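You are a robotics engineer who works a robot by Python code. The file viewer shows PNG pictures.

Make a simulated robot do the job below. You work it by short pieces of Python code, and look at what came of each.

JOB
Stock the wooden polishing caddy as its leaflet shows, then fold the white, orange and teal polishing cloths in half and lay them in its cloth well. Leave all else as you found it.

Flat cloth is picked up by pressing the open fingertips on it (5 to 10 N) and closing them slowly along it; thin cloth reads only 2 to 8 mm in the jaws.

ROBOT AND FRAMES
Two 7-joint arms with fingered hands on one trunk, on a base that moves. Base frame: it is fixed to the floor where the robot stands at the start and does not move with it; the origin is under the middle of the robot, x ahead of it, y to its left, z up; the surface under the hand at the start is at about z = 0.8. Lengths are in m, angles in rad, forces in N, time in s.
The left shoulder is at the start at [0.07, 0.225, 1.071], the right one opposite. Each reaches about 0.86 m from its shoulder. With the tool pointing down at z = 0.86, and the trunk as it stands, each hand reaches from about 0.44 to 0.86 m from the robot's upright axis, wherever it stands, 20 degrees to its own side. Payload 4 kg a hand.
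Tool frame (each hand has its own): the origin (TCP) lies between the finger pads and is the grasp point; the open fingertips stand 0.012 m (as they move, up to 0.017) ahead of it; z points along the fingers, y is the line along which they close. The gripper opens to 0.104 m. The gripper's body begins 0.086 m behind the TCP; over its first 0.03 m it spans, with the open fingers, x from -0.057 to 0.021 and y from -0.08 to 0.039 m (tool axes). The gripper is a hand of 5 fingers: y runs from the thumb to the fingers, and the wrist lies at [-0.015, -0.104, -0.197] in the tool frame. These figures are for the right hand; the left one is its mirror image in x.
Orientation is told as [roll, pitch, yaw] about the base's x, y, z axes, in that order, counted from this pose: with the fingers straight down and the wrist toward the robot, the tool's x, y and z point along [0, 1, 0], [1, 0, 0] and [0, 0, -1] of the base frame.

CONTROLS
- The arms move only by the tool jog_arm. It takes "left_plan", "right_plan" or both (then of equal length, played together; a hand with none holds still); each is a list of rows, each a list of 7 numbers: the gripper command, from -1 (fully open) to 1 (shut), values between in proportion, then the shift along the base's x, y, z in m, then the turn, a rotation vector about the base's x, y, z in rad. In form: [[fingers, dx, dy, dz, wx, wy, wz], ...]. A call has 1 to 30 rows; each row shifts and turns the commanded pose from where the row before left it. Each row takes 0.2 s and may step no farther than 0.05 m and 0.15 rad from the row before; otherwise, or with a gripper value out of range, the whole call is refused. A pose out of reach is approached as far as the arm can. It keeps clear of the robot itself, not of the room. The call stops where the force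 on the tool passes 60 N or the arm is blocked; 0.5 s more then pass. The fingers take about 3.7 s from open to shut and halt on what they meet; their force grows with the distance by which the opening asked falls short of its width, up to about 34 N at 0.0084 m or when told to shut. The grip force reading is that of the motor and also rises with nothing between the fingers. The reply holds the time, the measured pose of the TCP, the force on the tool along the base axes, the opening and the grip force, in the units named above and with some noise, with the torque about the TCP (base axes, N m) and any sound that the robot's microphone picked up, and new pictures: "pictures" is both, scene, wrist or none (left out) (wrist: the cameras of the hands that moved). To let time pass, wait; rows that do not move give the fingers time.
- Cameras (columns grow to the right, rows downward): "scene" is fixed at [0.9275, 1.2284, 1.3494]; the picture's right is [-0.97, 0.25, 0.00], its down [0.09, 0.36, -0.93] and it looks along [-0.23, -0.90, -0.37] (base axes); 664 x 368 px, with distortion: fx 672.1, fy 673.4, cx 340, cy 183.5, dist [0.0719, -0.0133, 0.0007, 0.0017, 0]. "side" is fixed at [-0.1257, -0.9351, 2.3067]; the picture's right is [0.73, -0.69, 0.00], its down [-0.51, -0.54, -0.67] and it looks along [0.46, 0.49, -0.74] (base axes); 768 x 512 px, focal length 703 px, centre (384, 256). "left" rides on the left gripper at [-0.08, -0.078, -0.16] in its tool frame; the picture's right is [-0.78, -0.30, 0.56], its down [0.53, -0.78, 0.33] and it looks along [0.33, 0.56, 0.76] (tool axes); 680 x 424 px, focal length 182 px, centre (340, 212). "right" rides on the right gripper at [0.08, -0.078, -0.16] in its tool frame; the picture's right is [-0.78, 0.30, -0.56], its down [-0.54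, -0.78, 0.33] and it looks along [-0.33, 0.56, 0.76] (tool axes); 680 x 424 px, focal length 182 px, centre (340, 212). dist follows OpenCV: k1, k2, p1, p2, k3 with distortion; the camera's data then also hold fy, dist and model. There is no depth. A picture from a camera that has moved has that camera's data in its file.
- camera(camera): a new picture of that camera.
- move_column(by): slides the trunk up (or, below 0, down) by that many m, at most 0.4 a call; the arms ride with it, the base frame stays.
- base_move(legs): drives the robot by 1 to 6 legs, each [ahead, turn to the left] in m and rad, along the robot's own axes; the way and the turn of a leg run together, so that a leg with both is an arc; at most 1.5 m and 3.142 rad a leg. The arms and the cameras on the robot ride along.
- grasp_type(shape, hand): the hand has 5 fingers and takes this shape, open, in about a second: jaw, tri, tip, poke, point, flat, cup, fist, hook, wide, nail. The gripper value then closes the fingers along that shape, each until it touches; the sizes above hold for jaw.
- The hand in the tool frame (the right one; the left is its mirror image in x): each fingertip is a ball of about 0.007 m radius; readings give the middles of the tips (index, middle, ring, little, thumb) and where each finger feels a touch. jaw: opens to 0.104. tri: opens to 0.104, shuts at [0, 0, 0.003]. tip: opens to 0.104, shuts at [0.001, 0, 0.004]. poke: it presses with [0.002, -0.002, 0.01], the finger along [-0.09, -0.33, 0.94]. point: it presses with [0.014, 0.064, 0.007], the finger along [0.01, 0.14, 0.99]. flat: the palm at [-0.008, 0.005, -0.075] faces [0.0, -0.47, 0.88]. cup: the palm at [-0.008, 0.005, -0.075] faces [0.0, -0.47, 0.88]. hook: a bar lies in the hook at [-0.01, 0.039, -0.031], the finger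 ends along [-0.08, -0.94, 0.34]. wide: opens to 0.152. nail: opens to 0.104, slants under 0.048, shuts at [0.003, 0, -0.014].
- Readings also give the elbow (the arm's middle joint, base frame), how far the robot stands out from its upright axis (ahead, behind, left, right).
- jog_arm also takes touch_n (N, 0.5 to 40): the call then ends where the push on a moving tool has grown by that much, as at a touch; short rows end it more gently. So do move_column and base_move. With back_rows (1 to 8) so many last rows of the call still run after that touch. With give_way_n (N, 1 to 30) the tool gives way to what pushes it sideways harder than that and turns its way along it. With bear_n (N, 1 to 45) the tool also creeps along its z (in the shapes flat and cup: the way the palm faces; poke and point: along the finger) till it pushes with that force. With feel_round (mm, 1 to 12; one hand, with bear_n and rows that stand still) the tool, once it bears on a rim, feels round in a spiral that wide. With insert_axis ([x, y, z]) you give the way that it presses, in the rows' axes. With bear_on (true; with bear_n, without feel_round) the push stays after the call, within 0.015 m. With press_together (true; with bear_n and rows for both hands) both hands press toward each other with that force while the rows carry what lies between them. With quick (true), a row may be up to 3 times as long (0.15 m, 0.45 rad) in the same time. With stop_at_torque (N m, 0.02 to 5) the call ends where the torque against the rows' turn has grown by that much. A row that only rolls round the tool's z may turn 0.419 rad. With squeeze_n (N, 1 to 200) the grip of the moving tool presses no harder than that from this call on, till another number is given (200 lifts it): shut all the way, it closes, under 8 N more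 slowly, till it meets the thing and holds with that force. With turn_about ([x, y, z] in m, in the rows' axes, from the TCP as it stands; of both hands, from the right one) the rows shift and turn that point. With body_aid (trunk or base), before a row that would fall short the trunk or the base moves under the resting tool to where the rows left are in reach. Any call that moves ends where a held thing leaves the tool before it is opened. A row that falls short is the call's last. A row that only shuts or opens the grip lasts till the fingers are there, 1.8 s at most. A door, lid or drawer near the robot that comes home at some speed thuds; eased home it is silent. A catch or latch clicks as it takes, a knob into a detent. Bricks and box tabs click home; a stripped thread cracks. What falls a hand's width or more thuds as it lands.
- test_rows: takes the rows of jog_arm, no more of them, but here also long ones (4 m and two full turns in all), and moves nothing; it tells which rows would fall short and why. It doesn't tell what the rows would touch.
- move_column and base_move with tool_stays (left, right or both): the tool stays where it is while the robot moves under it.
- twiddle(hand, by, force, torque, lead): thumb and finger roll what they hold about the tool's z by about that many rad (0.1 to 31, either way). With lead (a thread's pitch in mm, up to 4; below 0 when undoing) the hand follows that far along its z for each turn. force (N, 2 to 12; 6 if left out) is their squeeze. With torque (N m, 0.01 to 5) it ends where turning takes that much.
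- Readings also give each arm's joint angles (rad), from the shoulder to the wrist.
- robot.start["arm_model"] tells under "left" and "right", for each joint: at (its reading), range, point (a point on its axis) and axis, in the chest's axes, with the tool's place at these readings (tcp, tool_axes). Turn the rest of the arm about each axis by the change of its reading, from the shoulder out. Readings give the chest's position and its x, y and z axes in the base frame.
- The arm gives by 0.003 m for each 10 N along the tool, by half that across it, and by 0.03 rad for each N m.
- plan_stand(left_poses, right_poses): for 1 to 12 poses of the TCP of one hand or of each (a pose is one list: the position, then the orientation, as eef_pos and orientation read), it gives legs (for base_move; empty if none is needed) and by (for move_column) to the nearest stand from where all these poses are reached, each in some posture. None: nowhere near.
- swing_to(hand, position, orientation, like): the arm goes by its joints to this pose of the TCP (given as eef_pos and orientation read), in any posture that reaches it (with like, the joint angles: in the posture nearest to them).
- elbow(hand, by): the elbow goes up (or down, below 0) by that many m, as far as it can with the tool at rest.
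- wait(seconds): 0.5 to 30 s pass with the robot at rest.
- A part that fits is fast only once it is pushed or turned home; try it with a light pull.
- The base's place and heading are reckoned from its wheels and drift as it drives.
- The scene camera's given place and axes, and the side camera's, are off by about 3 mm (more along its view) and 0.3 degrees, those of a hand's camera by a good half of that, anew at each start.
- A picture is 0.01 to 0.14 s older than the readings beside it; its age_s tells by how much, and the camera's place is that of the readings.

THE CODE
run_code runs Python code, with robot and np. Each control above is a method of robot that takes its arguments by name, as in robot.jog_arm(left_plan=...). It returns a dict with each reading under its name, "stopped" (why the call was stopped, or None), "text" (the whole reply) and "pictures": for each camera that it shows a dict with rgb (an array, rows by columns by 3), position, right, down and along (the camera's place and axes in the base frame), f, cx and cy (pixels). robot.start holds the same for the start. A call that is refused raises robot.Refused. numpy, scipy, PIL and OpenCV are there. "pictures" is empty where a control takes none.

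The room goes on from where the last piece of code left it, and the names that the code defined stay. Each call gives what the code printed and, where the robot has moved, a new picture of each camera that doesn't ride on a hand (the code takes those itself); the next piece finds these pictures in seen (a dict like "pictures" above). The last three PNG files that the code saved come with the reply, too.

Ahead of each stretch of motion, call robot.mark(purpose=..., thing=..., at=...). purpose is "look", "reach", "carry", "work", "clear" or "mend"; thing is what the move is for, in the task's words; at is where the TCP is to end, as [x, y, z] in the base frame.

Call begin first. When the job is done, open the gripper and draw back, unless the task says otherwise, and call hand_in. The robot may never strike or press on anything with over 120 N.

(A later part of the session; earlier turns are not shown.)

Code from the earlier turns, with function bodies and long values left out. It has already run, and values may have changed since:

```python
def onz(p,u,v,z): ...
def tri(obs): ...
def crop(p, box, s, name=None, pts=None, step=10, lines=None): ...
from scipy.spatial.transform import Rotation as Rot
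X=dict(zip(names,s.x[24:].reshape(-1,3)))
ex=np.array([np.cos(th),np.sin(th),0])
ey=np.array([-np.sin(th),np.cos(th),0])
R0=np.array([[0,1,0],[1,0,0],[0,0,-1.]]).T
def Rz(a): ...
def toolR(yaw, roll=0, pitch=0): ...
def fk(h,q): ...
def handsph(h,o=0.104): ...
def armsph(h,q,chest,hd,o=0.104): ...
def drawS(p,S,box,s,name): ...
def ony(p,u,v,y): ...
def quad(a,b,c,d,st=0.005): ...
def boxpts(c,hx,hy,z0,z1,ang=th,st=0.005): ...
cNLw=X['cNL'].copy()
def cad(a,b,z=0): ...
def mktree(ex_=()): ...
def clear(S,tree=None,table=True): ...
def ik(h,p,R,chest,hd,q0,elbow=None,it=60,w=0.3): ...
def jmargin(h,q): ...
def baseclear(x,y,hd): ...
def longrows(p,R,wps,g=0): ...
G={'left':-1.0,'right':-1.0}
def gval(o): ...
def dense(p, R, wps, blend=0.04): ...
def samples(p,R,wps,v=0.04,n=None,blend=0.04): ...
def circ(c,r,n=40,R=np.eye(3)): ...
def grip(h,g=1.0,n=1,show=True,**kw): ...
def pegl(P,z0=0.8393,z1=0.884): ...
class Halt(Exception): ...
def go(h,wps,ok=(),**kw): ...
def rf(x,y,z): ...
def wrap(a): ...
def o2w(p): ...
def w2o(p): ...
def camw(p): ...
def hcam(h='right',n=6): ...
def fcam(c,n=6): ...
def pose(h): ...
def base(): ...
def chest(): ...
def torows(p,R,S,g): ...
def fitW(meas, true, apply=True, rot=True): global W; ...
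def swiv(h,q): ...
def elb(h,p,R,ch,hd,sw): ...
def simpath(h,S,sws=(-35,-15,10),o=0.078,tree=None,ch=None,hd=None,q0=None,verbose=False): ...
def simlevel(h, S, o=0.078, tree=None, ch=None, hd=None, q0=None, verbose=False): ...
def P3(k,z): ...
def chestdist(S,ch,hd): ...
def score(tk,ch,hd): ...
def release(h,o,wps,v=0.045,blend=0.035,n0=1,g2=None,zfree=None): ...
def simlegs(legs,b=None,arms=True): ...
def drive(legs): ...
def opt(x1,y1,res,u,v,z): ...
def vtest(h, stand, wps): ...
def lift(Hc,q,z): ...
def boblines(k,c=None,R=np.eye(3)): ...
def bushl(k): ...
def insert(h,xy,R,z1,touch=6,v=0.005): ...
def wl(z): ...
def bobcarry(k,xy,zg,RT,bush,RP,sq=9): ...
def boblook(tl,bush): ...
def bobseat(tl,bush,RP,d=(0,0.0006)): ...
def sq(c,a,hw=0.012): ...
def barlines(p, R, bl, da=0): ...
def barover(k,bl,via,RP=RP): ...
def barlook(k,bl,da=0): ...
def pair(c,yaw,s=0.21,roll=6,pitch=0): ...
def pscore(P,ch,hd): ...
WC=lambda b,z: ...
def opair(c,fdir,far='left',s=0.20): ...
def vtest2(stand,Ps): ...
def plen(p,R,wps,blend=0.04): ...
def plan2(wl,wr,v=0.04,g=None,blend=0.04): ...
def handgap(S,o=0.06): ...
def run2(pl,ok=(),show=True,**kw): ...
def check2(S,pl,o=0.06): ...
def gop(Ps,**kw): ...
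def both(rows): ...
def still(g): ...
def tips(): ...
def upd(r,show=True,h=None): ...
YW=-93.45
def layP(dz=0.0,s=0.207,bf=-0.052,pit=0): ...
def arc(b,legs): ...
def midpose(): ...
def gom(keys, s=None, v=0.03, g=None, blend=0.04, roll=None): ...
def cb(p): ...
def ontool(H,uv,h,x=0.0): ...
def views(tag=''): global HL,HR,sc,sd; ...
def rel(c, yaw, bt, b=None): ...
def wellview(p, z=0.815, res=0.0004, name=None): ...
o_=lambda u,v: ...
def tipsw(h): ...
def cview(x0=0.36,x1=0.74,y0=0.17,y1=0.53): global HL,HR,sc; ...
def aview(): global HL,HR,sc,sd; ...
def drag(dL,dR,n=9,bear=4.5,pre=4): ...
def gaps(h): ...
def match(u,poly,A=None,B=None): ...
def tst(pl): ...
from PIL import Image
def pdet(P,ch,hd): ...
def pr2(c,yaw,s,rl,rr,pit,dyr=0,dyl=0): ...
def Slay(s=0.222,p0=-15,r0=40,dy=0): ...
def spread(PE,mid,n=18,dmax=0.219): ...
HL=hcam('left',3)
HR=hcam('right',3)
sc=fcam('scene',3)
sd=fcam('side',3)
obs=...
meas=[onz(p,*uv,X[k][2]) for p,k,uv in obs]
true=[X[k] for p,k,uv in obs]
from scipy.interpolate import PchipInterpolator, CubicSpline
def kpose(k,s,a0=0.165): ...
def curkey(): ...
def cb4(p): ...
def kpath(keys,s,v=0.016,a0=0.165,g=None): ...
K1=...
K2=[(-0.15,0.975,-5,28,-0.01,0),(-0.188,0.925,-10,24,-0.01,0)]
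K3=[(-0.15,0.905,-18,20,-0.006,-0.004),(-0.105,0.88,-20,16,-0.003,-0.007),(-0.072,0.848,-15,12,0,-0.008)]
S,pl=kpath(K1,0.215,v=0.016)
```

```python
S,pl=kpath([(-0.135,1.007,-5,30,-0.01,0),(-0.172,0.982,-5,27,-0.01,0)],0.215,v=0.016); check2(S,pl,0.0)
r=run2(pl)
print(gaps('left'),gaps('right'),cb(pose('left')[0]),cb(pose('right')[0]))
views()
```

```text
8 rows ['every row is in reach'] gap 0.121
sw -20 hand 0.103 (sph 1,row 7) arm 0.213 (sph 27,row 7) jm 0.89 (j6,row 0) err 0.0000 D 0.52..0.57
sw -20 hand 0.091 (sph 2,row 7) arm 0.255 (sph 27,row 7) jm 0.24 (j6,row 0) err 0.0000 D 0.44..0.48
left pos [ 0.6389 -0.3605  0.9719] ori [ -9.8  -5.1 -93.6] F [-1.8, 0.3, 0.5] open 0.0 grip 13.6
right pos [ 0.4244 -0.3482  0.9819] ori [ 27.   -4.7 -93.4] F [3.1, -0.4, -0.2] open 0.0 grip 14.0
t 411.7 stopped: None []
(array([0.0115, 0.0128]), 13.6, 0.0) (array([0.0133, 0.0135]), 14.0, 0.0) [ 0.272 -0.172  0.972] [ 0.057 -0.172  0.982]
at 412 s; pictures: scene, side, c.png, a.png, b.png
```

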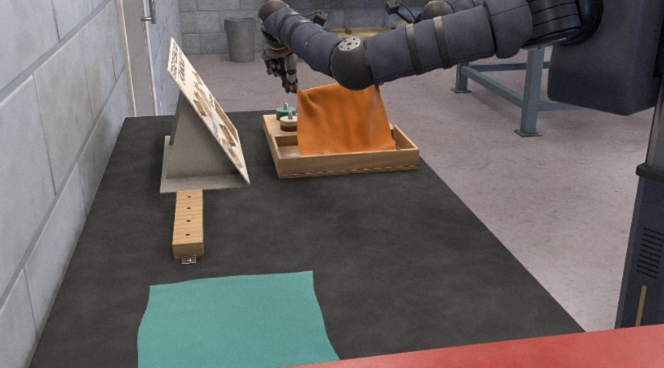

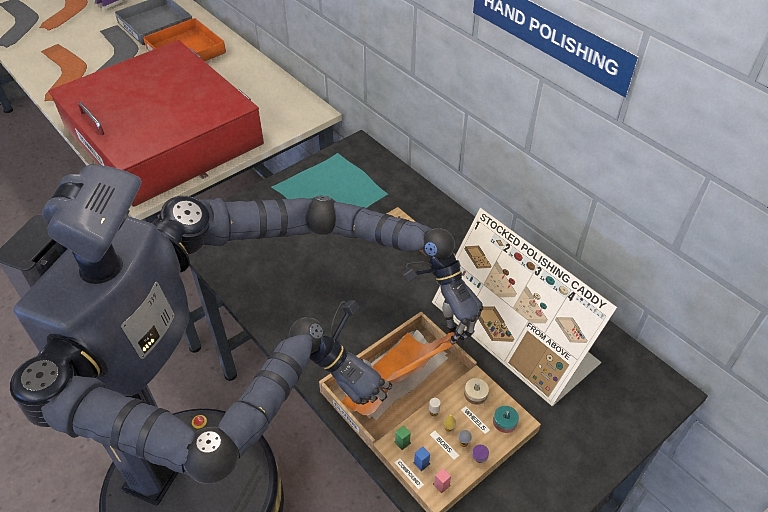

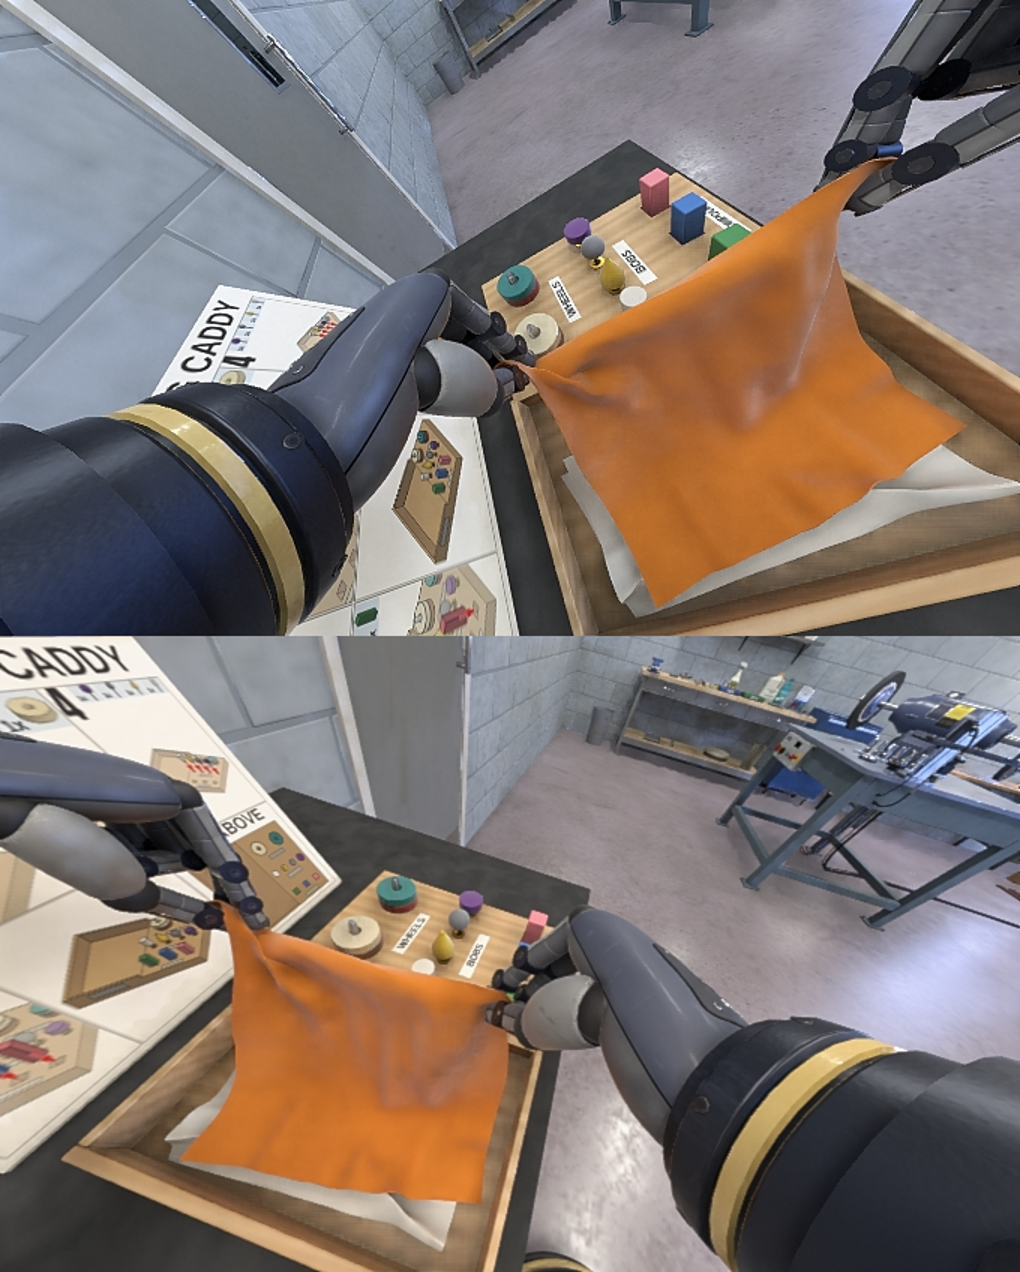

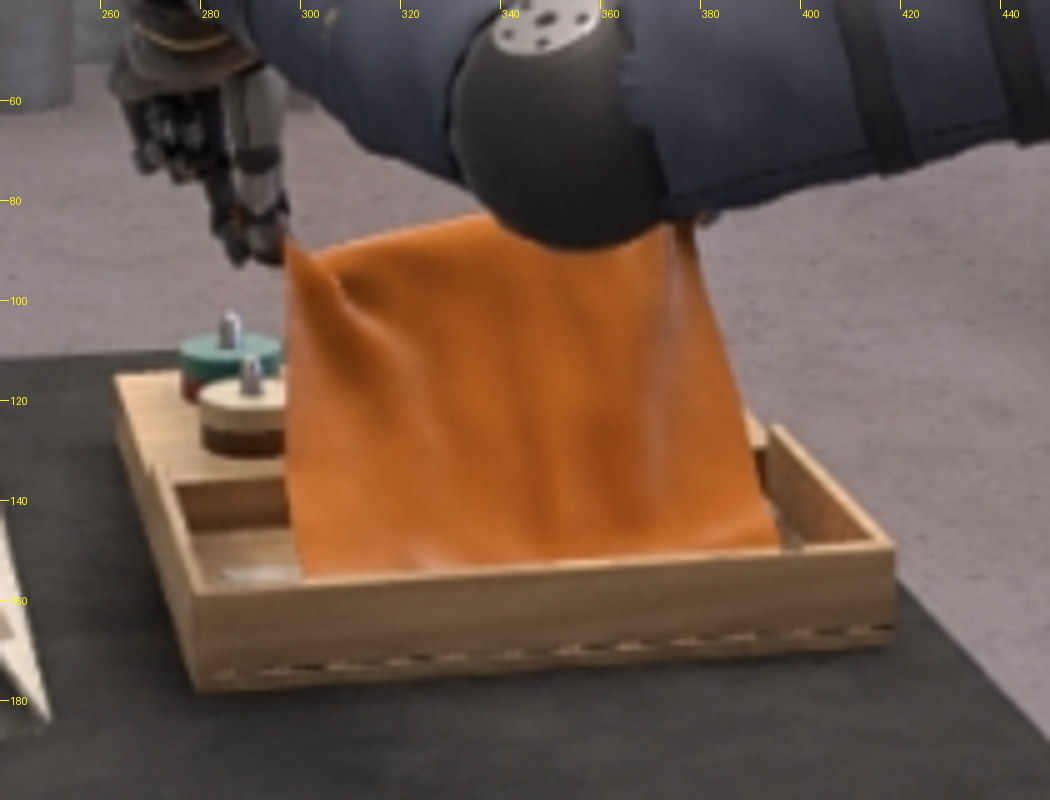

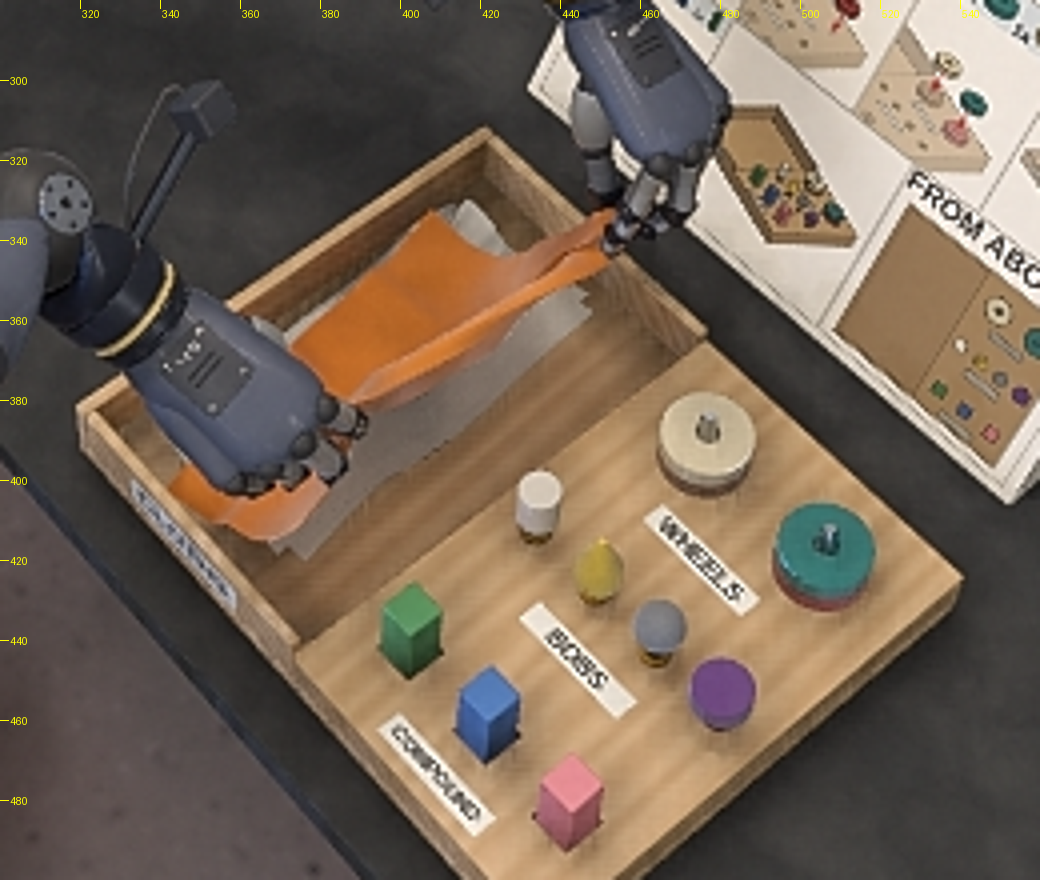

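```python
for nm,o in [('BL',[(HL,(438.7,404.7)),(HR,(120.7,349.3)),(sd,(408,332))]),('BR',[(HL,(644,284)),(HR,(321.3,378)),(sd,(342,402))])]:
    B_,e=tri(o); print(nm,cb(B_),e)
im=Image.new('RGB',(1150,875)); im.paste(wellview(HL,0.828),(0,0)); im.paste(wellview(HR,0.828),(575,0)); im.save('a.png')
crop(HL,(300,200,440,320),8,'b.png'); crop(HR,(110,150,230,260),8,'c.png')
```

```text
BL [ 0.267 -0.02   0.836] [[0.1, 0.1], [-0.3, 0.1], [0.0, 0.1]]
BR [ 0.019 -0.061  0.814] [[-0.6, -0.9], [-0.6, 0.1], [-0.5, 0.1]]
at 412 s; pictures: a.png, b.png, c.png
```

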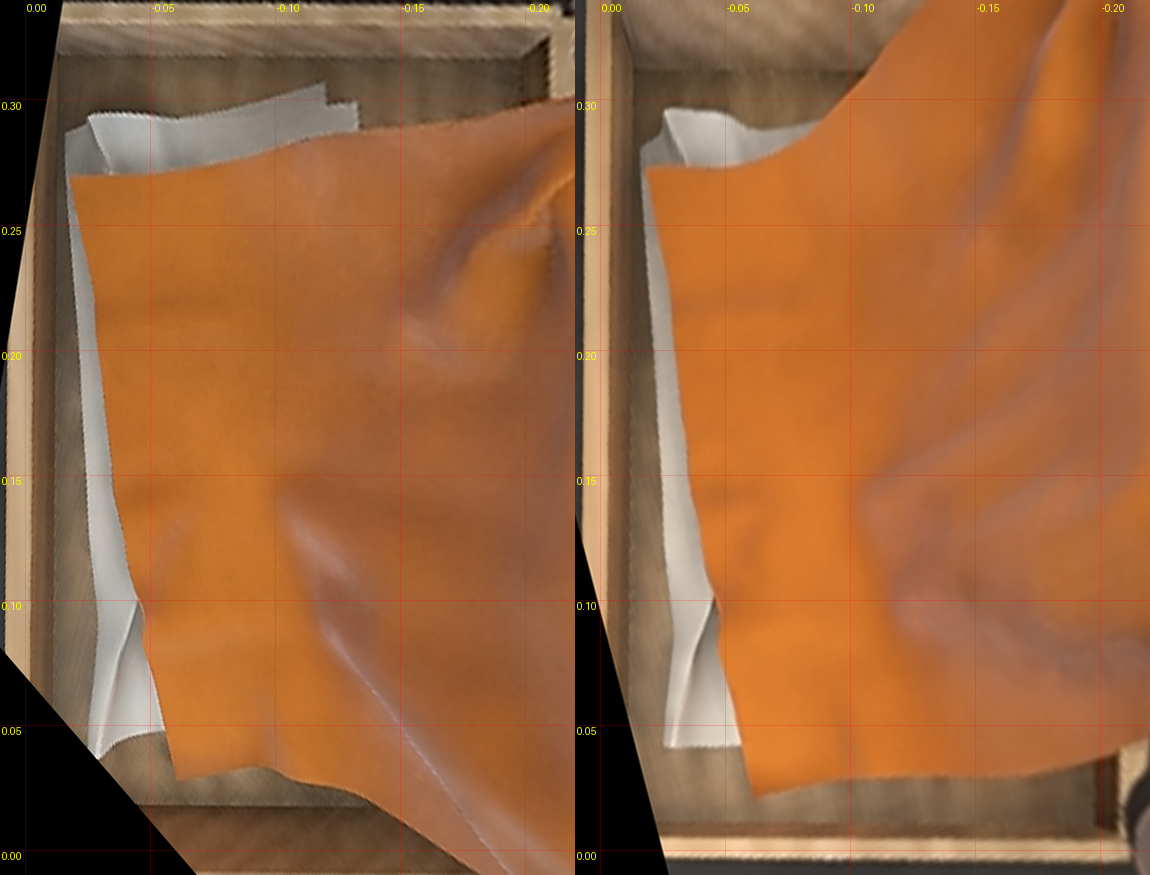

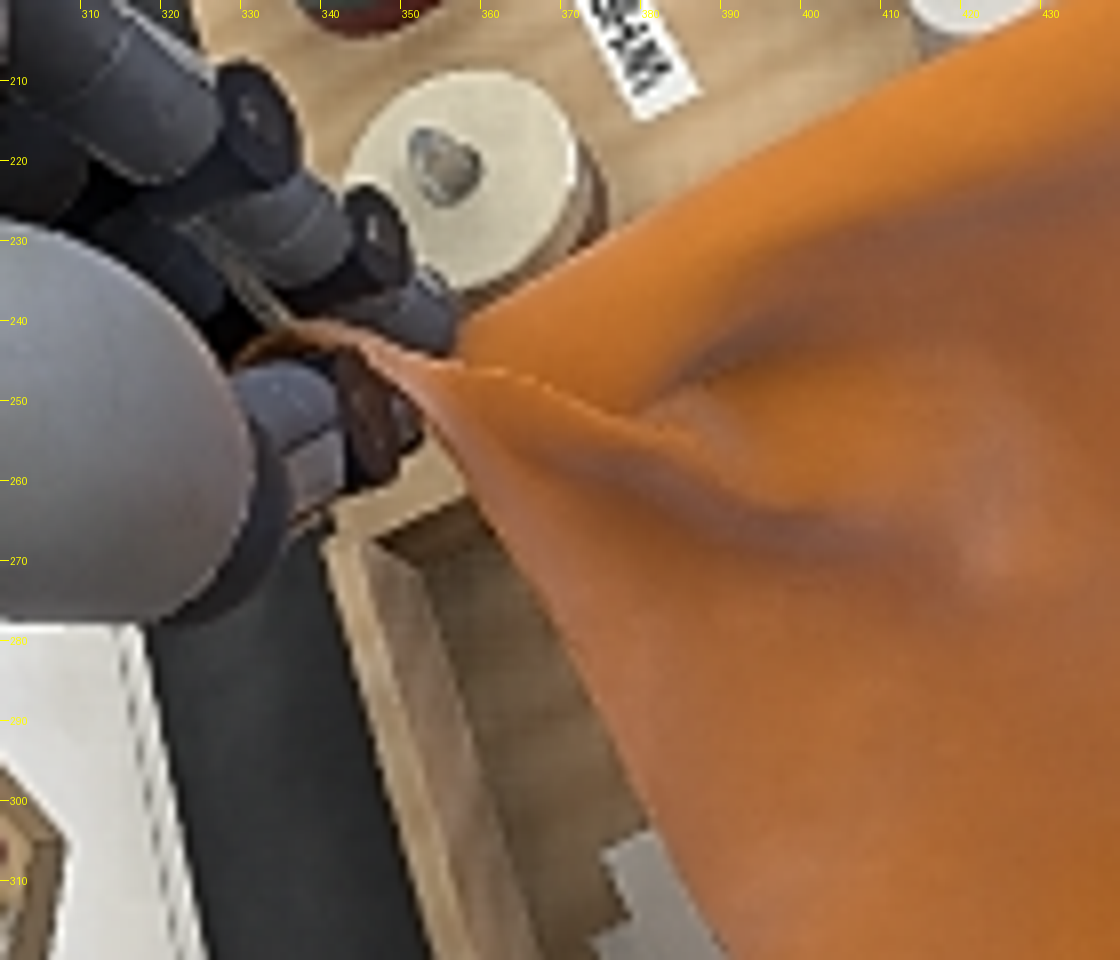

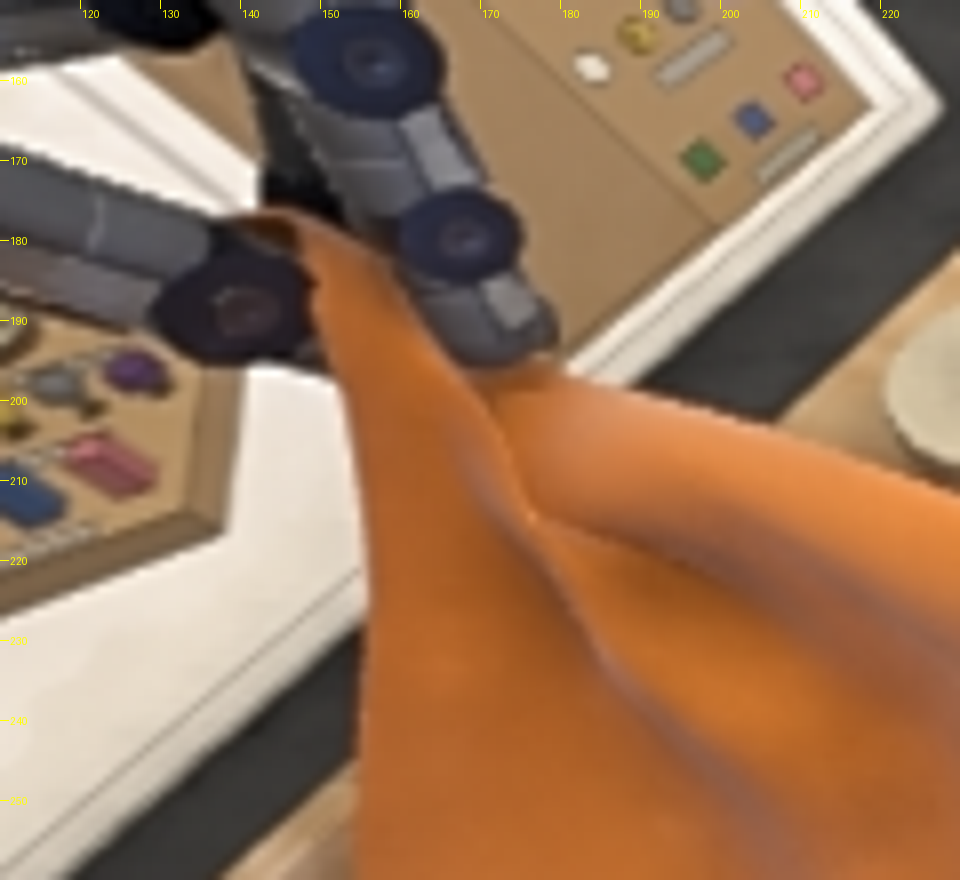

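```python
def hkey(h):
    p,R=pose(h); Qm=R@R0.T
    y,pt,rl=Rot.from_matrix(Qm).as_euler('ZYX',degrees=True)
    return np.r_[cb4(p),y-YW,rl,pt]
def hpose(k): return cad(*k[:3]),toolR(YW+k[3],k[4],k[5])
def hpath(KL,KR,v=0.016,g=None):
    K={'left':np.array([hkey('left')]+[np.array(k,float) for k in KL]),'right':np.array([hkey('right')]+[np.array(k,float) for k in KR])}
    d=np.maximum(*[np.linalg.norm(np.diff(K[h][:,:3],axis=0),axis=1) for h in K]); c=np.r_[0,np.cumsum(d+1e-6)]
    n=max(int(np.ceil(c[-1]/v+1.6)),3); w=np.ones(n); w[0]=w[-1]=0.35
    if n>=6: w[1]=w[-2]=0.8
    ts=np.cumsum(w)/w.sum()*c[-1]; S={}
    for h in K:
        f=CubicSpline(c,K[h][:,:3],bc_type='natural'); f2=PchipInterpolator(c,K[h][:,3:])
        S[h]=[hpose(np.r_[f(t),f2(t)]) for t in ts]
    return S,{h+'_plan':torows(*pose(h),S[h],G[h] if g is None else g) for h in S}
def hclear(S,o=0.0,skip=(2,3,7,8)):
    for h in S:
        a=handsph(h,o); a=np.delete(a,skip,0); idx=np.delete(np.arange(21),skip); best=(9,)
        for i,(p,R) in enumerate(S[h]):
            d=clear(np.c_[p+a[:,:3]@R.T,a[:,3]]); 
            if d.min()<best[0]: best=(round(d.min(),4),'sph',idx[d.argmin()],'row',i)
        print(h,best)
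print(np.round(hkey('left'),3),np.round(hkey('right'),3))
KL=[(0.272,-0.172,0.94,3,-10,-7),(0.270,-0.160,0.912,6,-10,-12),(0.265,-0.125,0.898,7,-10,-20),(0.259,-0.085,0.879,7,-10,-18),(0.2545,-0.057,0.854,7,-10,-10)]
KR=[(0.058,-0.186,0.948,3,25,-7),(0.057,-0.187,0.918,6,22,-12),(0.052,-0.152,0.900,7,19,-20),(0.046,-0.111,0.875,7,16,-20),(0.0415,-0.082,0.846,7,13,-15)]
S,pl=hpath(KL,KR,v=0.015); check2(S,pl,0.0); hclear(S,0.0); hclear({h:S[h][-1:] for h in S},0.024)
print(np.round([np.linalg.norm(a_[0]-c_[0]) for a_,c_ in zip(S['left'],S['right'])],4))
```

```text
[ 0.272 -0.172  0.972 -0.156 -9.798 -5.099] [ 0.057 -0.172  0.982  0.016 26.986 -4.698]
15 rows ['every row is in reach'] gap 0.077
sw -20 hand 0.014 (sph 12,row 14) arm 0.169 (sph 27,row 7) jm 0.97 (j4,row 12) err 0.0000 D 0.49..0.57
sw -20 hand -0.001 (sph 3,row 14) arm 0.133 (sph 27,row 14) jm 0.26 (j2,row 14) err 0.0000 D 0.48..0.50
left (np.float64(0.0136), 'sph', np.int64(12), 'row', 14)
right (np.float64(0.0137), 'sph', np.int64(12), 'row', 14)
left (np.float64(0.0101), 'sph', np.int64(12), 'row', 0)
right (np.float64(0.0124), 'sph', np.int64(12), 'row', 0)
[0.215  0.2148 0.2146 0.2146 0.2147 0.2148 0.2148 0.2147 0.2147 0.2146 0.2146 0.2146 0.2146 0.2146 0.2146]
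at 412 s; pictures: scene, side
```

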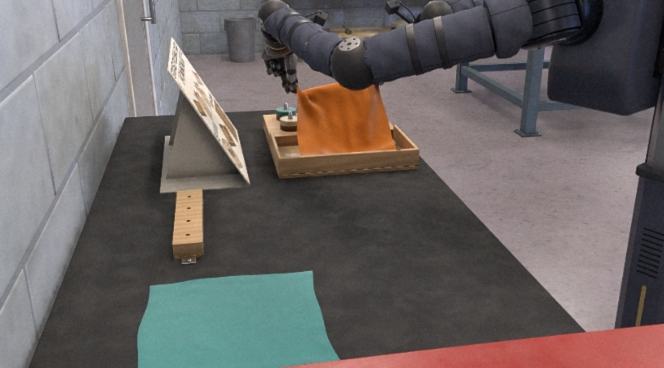

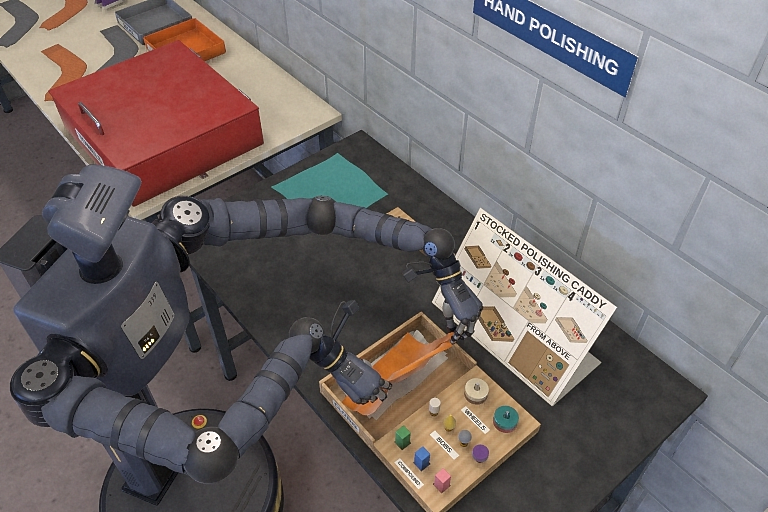

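```python
robot.mark(purpose='work',thing='orange cloth (fold into the cloth well)',at=[float(a) for a in w2o(S['left'][-1][0])])
r=run2(pl)
print(gaps('left'),gaps('right'),cb(pose('left')[0]),cb(pose('right')[0]))
views()
```

```text
left pos [ 0.6286 -0.2448  0.8538] ori [ -9.8  -9.9 -86.2] F [-0.8, -1.0, 0.0] open 0.0 grip 13.8
right pos [ 0.4134 -0.2571  0.8464] ori [ 13.  -15.3 -86.3] F [1.3, 0.3, -0.3] open 0.0 grip 13.9
t 415.9 stopped: None []
(array([0.0115, 0.012 ]), 13.8, 0.0) (array([0.0121, 0.0138]), 13.9, 0.0) [ 0.255 -0.057  0.854] [ 0.041 -0.082  0.846]
at 416 s; pictures: scene, side, c.png, a.png, b.png
```

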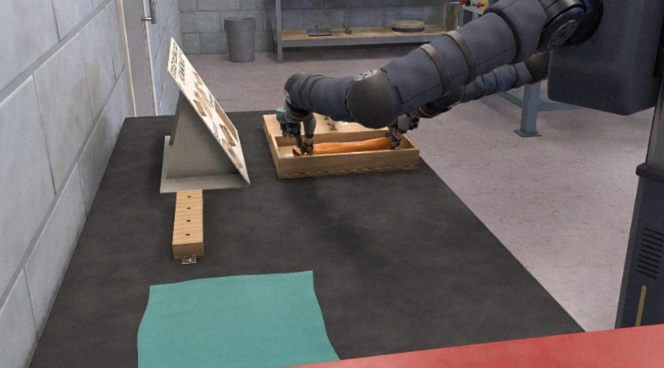

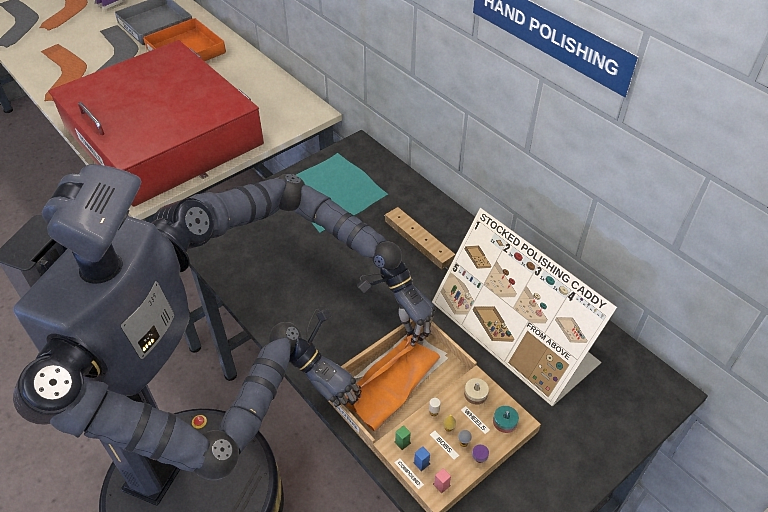

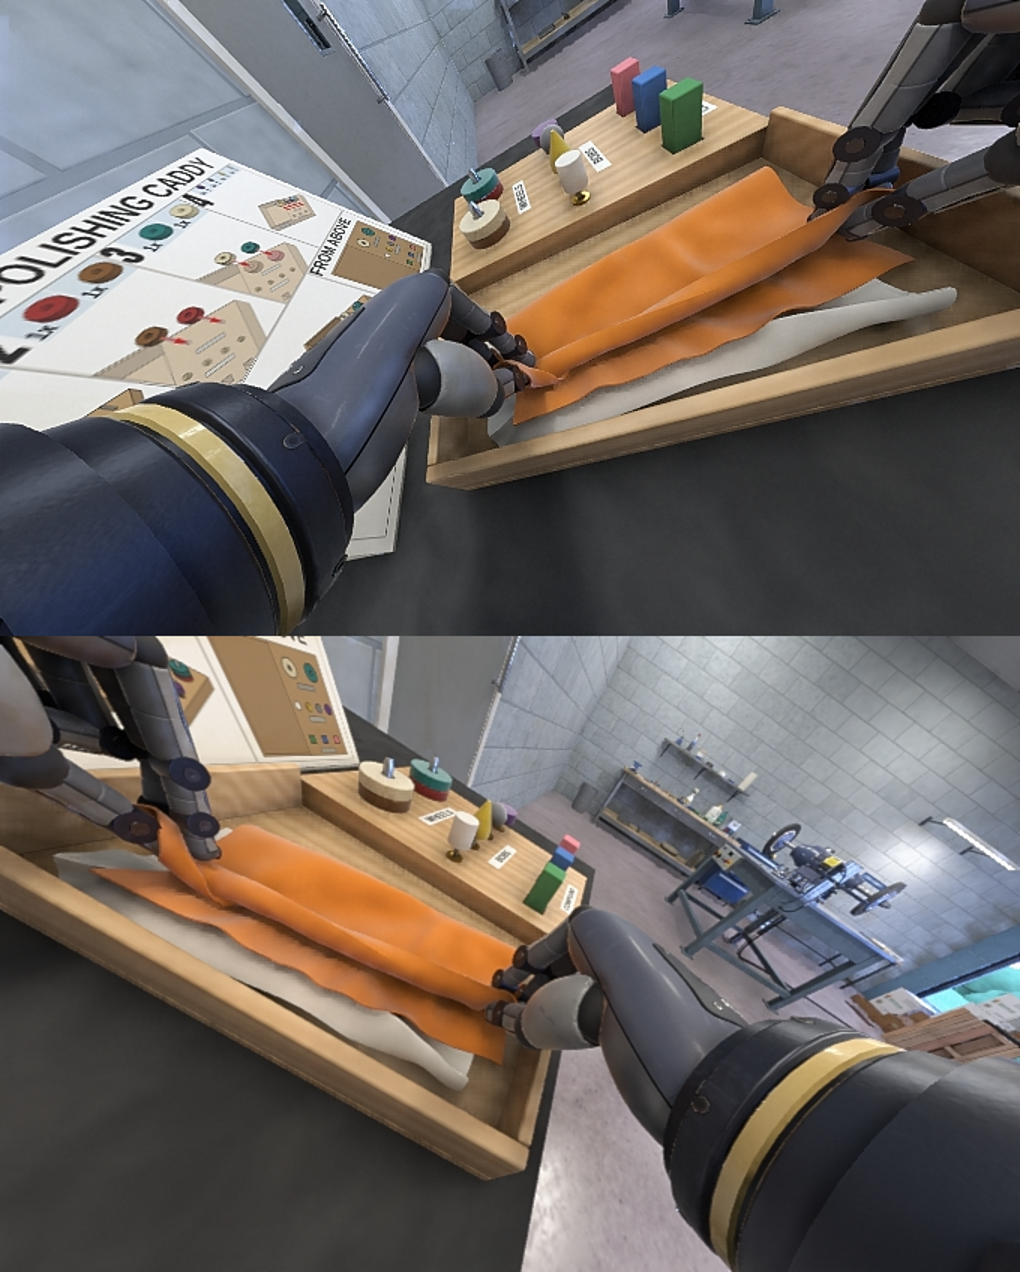

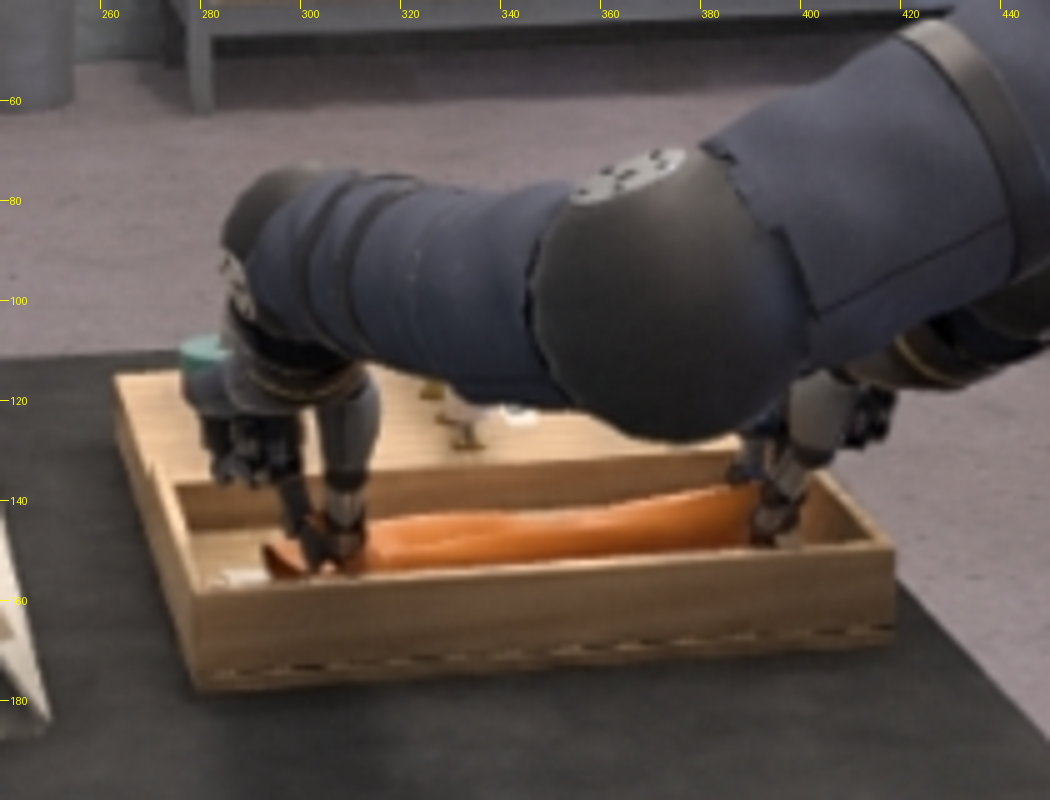

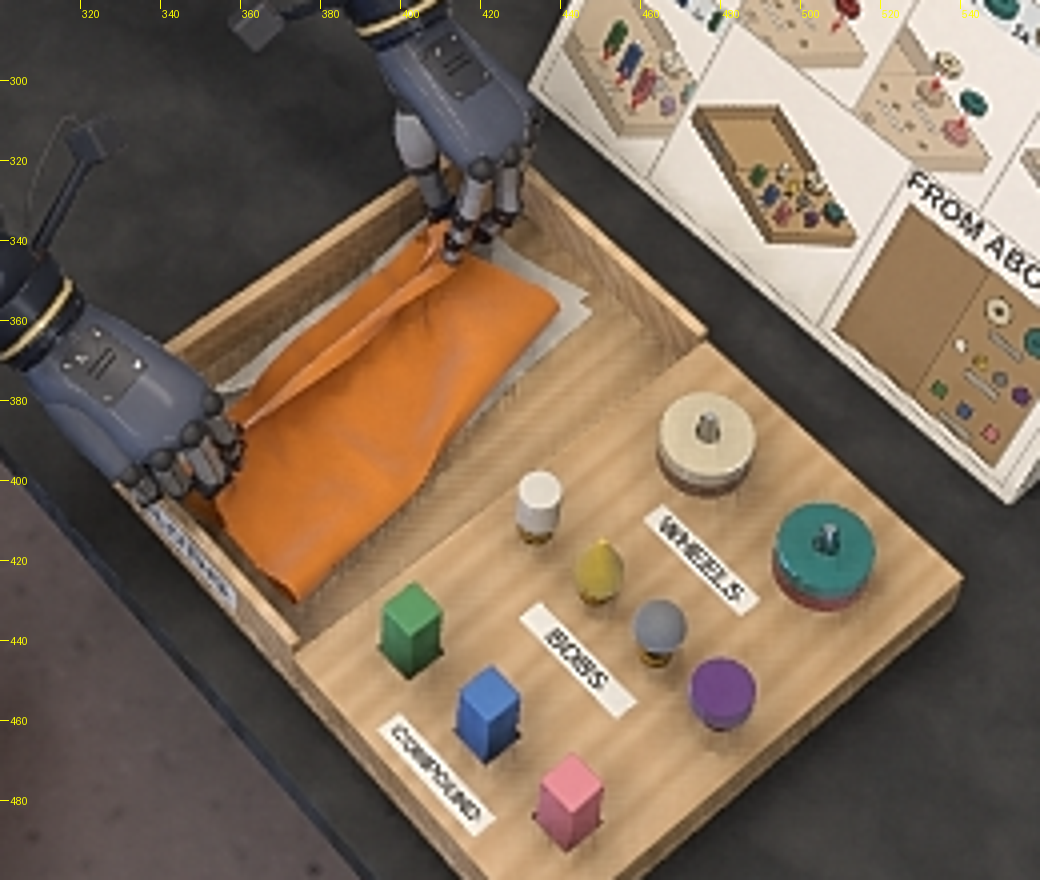

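```python
crop(HL,(320,90,640,310),4,'a.png',step=20); crop(HR,(40,90,360,310),4,'b.png',step=20); crop(sd,(335,320,455,440),8,'c.png')
```

```text
at 416 s; pictures: a.png, b.png, c.png
```

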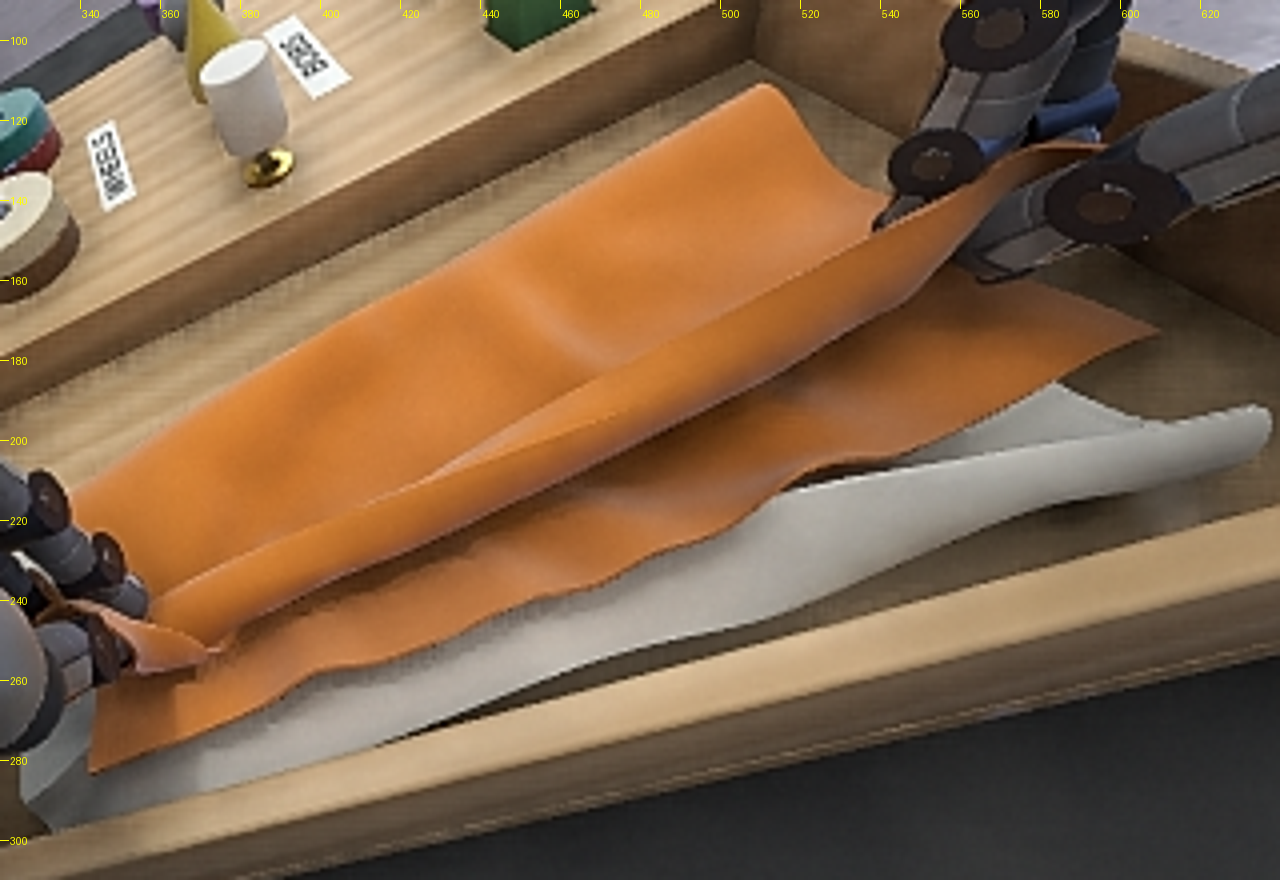

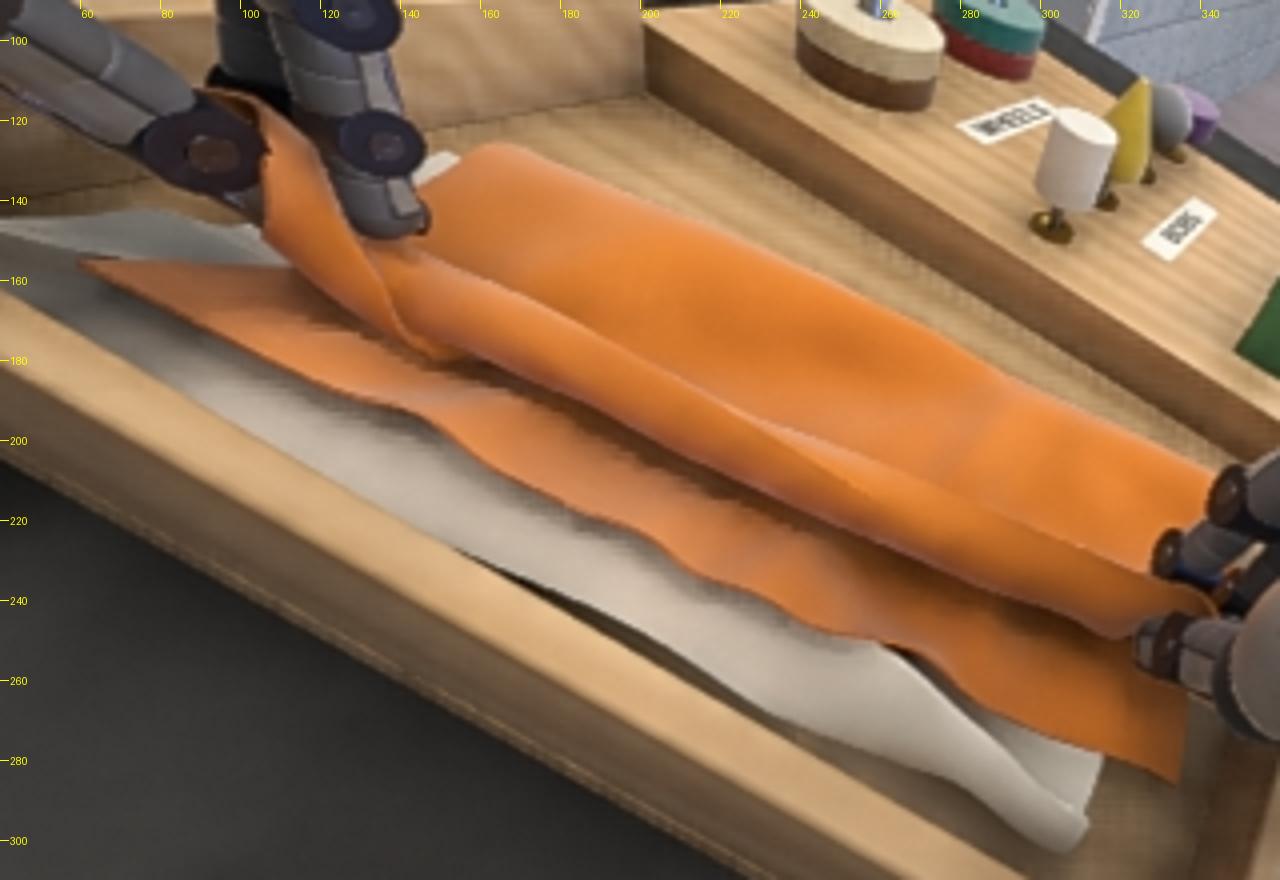

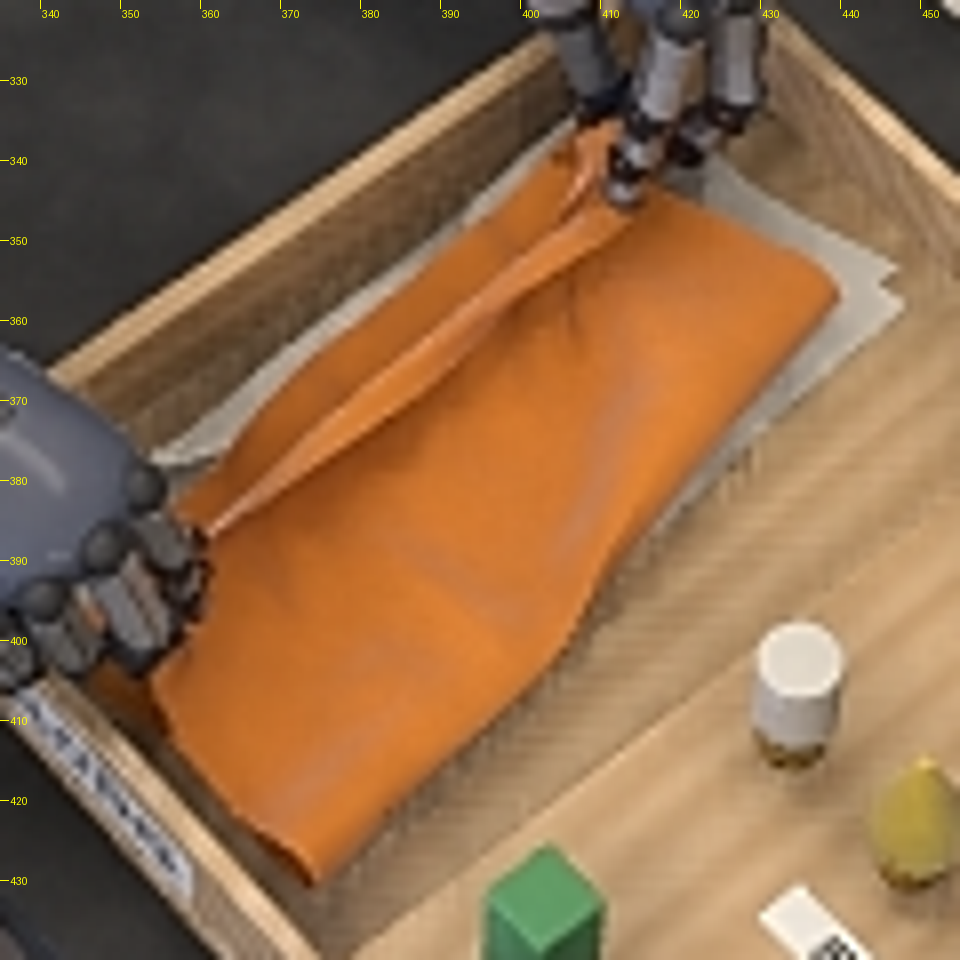

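```python
kl,kr=hkey('left'),hkey('right')
KL=[kl+[0.001,0.009,0.010,0,0,0],kl+[0.003,0.02,0.032,0,0,2],kl+[0.005,0.022,0.085,0,0,4]]
KR=[kr+[0.0,0.010,0.006,0,0,0],kr+[0.0,0.022,0.028,0,2,3],kr+[0.002,0.024,0.09,0,9,8]]
g=gval(0.024)
S,pl=hpath(KL,KR,v=0.014,g=g); hclear(S,0.024)
for k in pl: pl[k]=[still(g)]+pl[k]
print(tst(pl))
robot.mark(purpose='clear',thing='orange cloth',at=[float(a) for a in w2o(S['left'][-1][0])])
r=run2(pl,ok=('held thing',))
print(cb(pose('left')[0]),cb(pose('right')[0]))
views()
im=Image.new('RGB',(1725,875)); im.paste(wellview(HL,0.83),(0,0)); im.paste(wellview(HR,0.83),(575,0)); im.paste(wellview(sd,0.83),(1150,0)); im.save('a.png')
```

```text
left (np.float64(0.0125), 'sph', np.int64(12), 'row', 0)
right (np.float64(0.0126), 'sph', np.int64(12), 'row', 0)
['every row is in reach']
left pos [ 0.6347 -0.223   0.9394] ori [-10.  -6. -86.] F [-1.1, -0.6, -1.7] open 0.0252 grip 0.1
right pos [ 0.4165 -0.234   0.9372] ori [ 22.1  -7.3 -86.6] F [1.1, 1.9, -0.1] open 0.024 grip 0.0
t 419.0 stopped: None []
[ 0.26  -0.035  0.939] [ 0.043 -0.059  0.937]
at 419 s; pictures: scene, side, c.png, b.png, a.png
```

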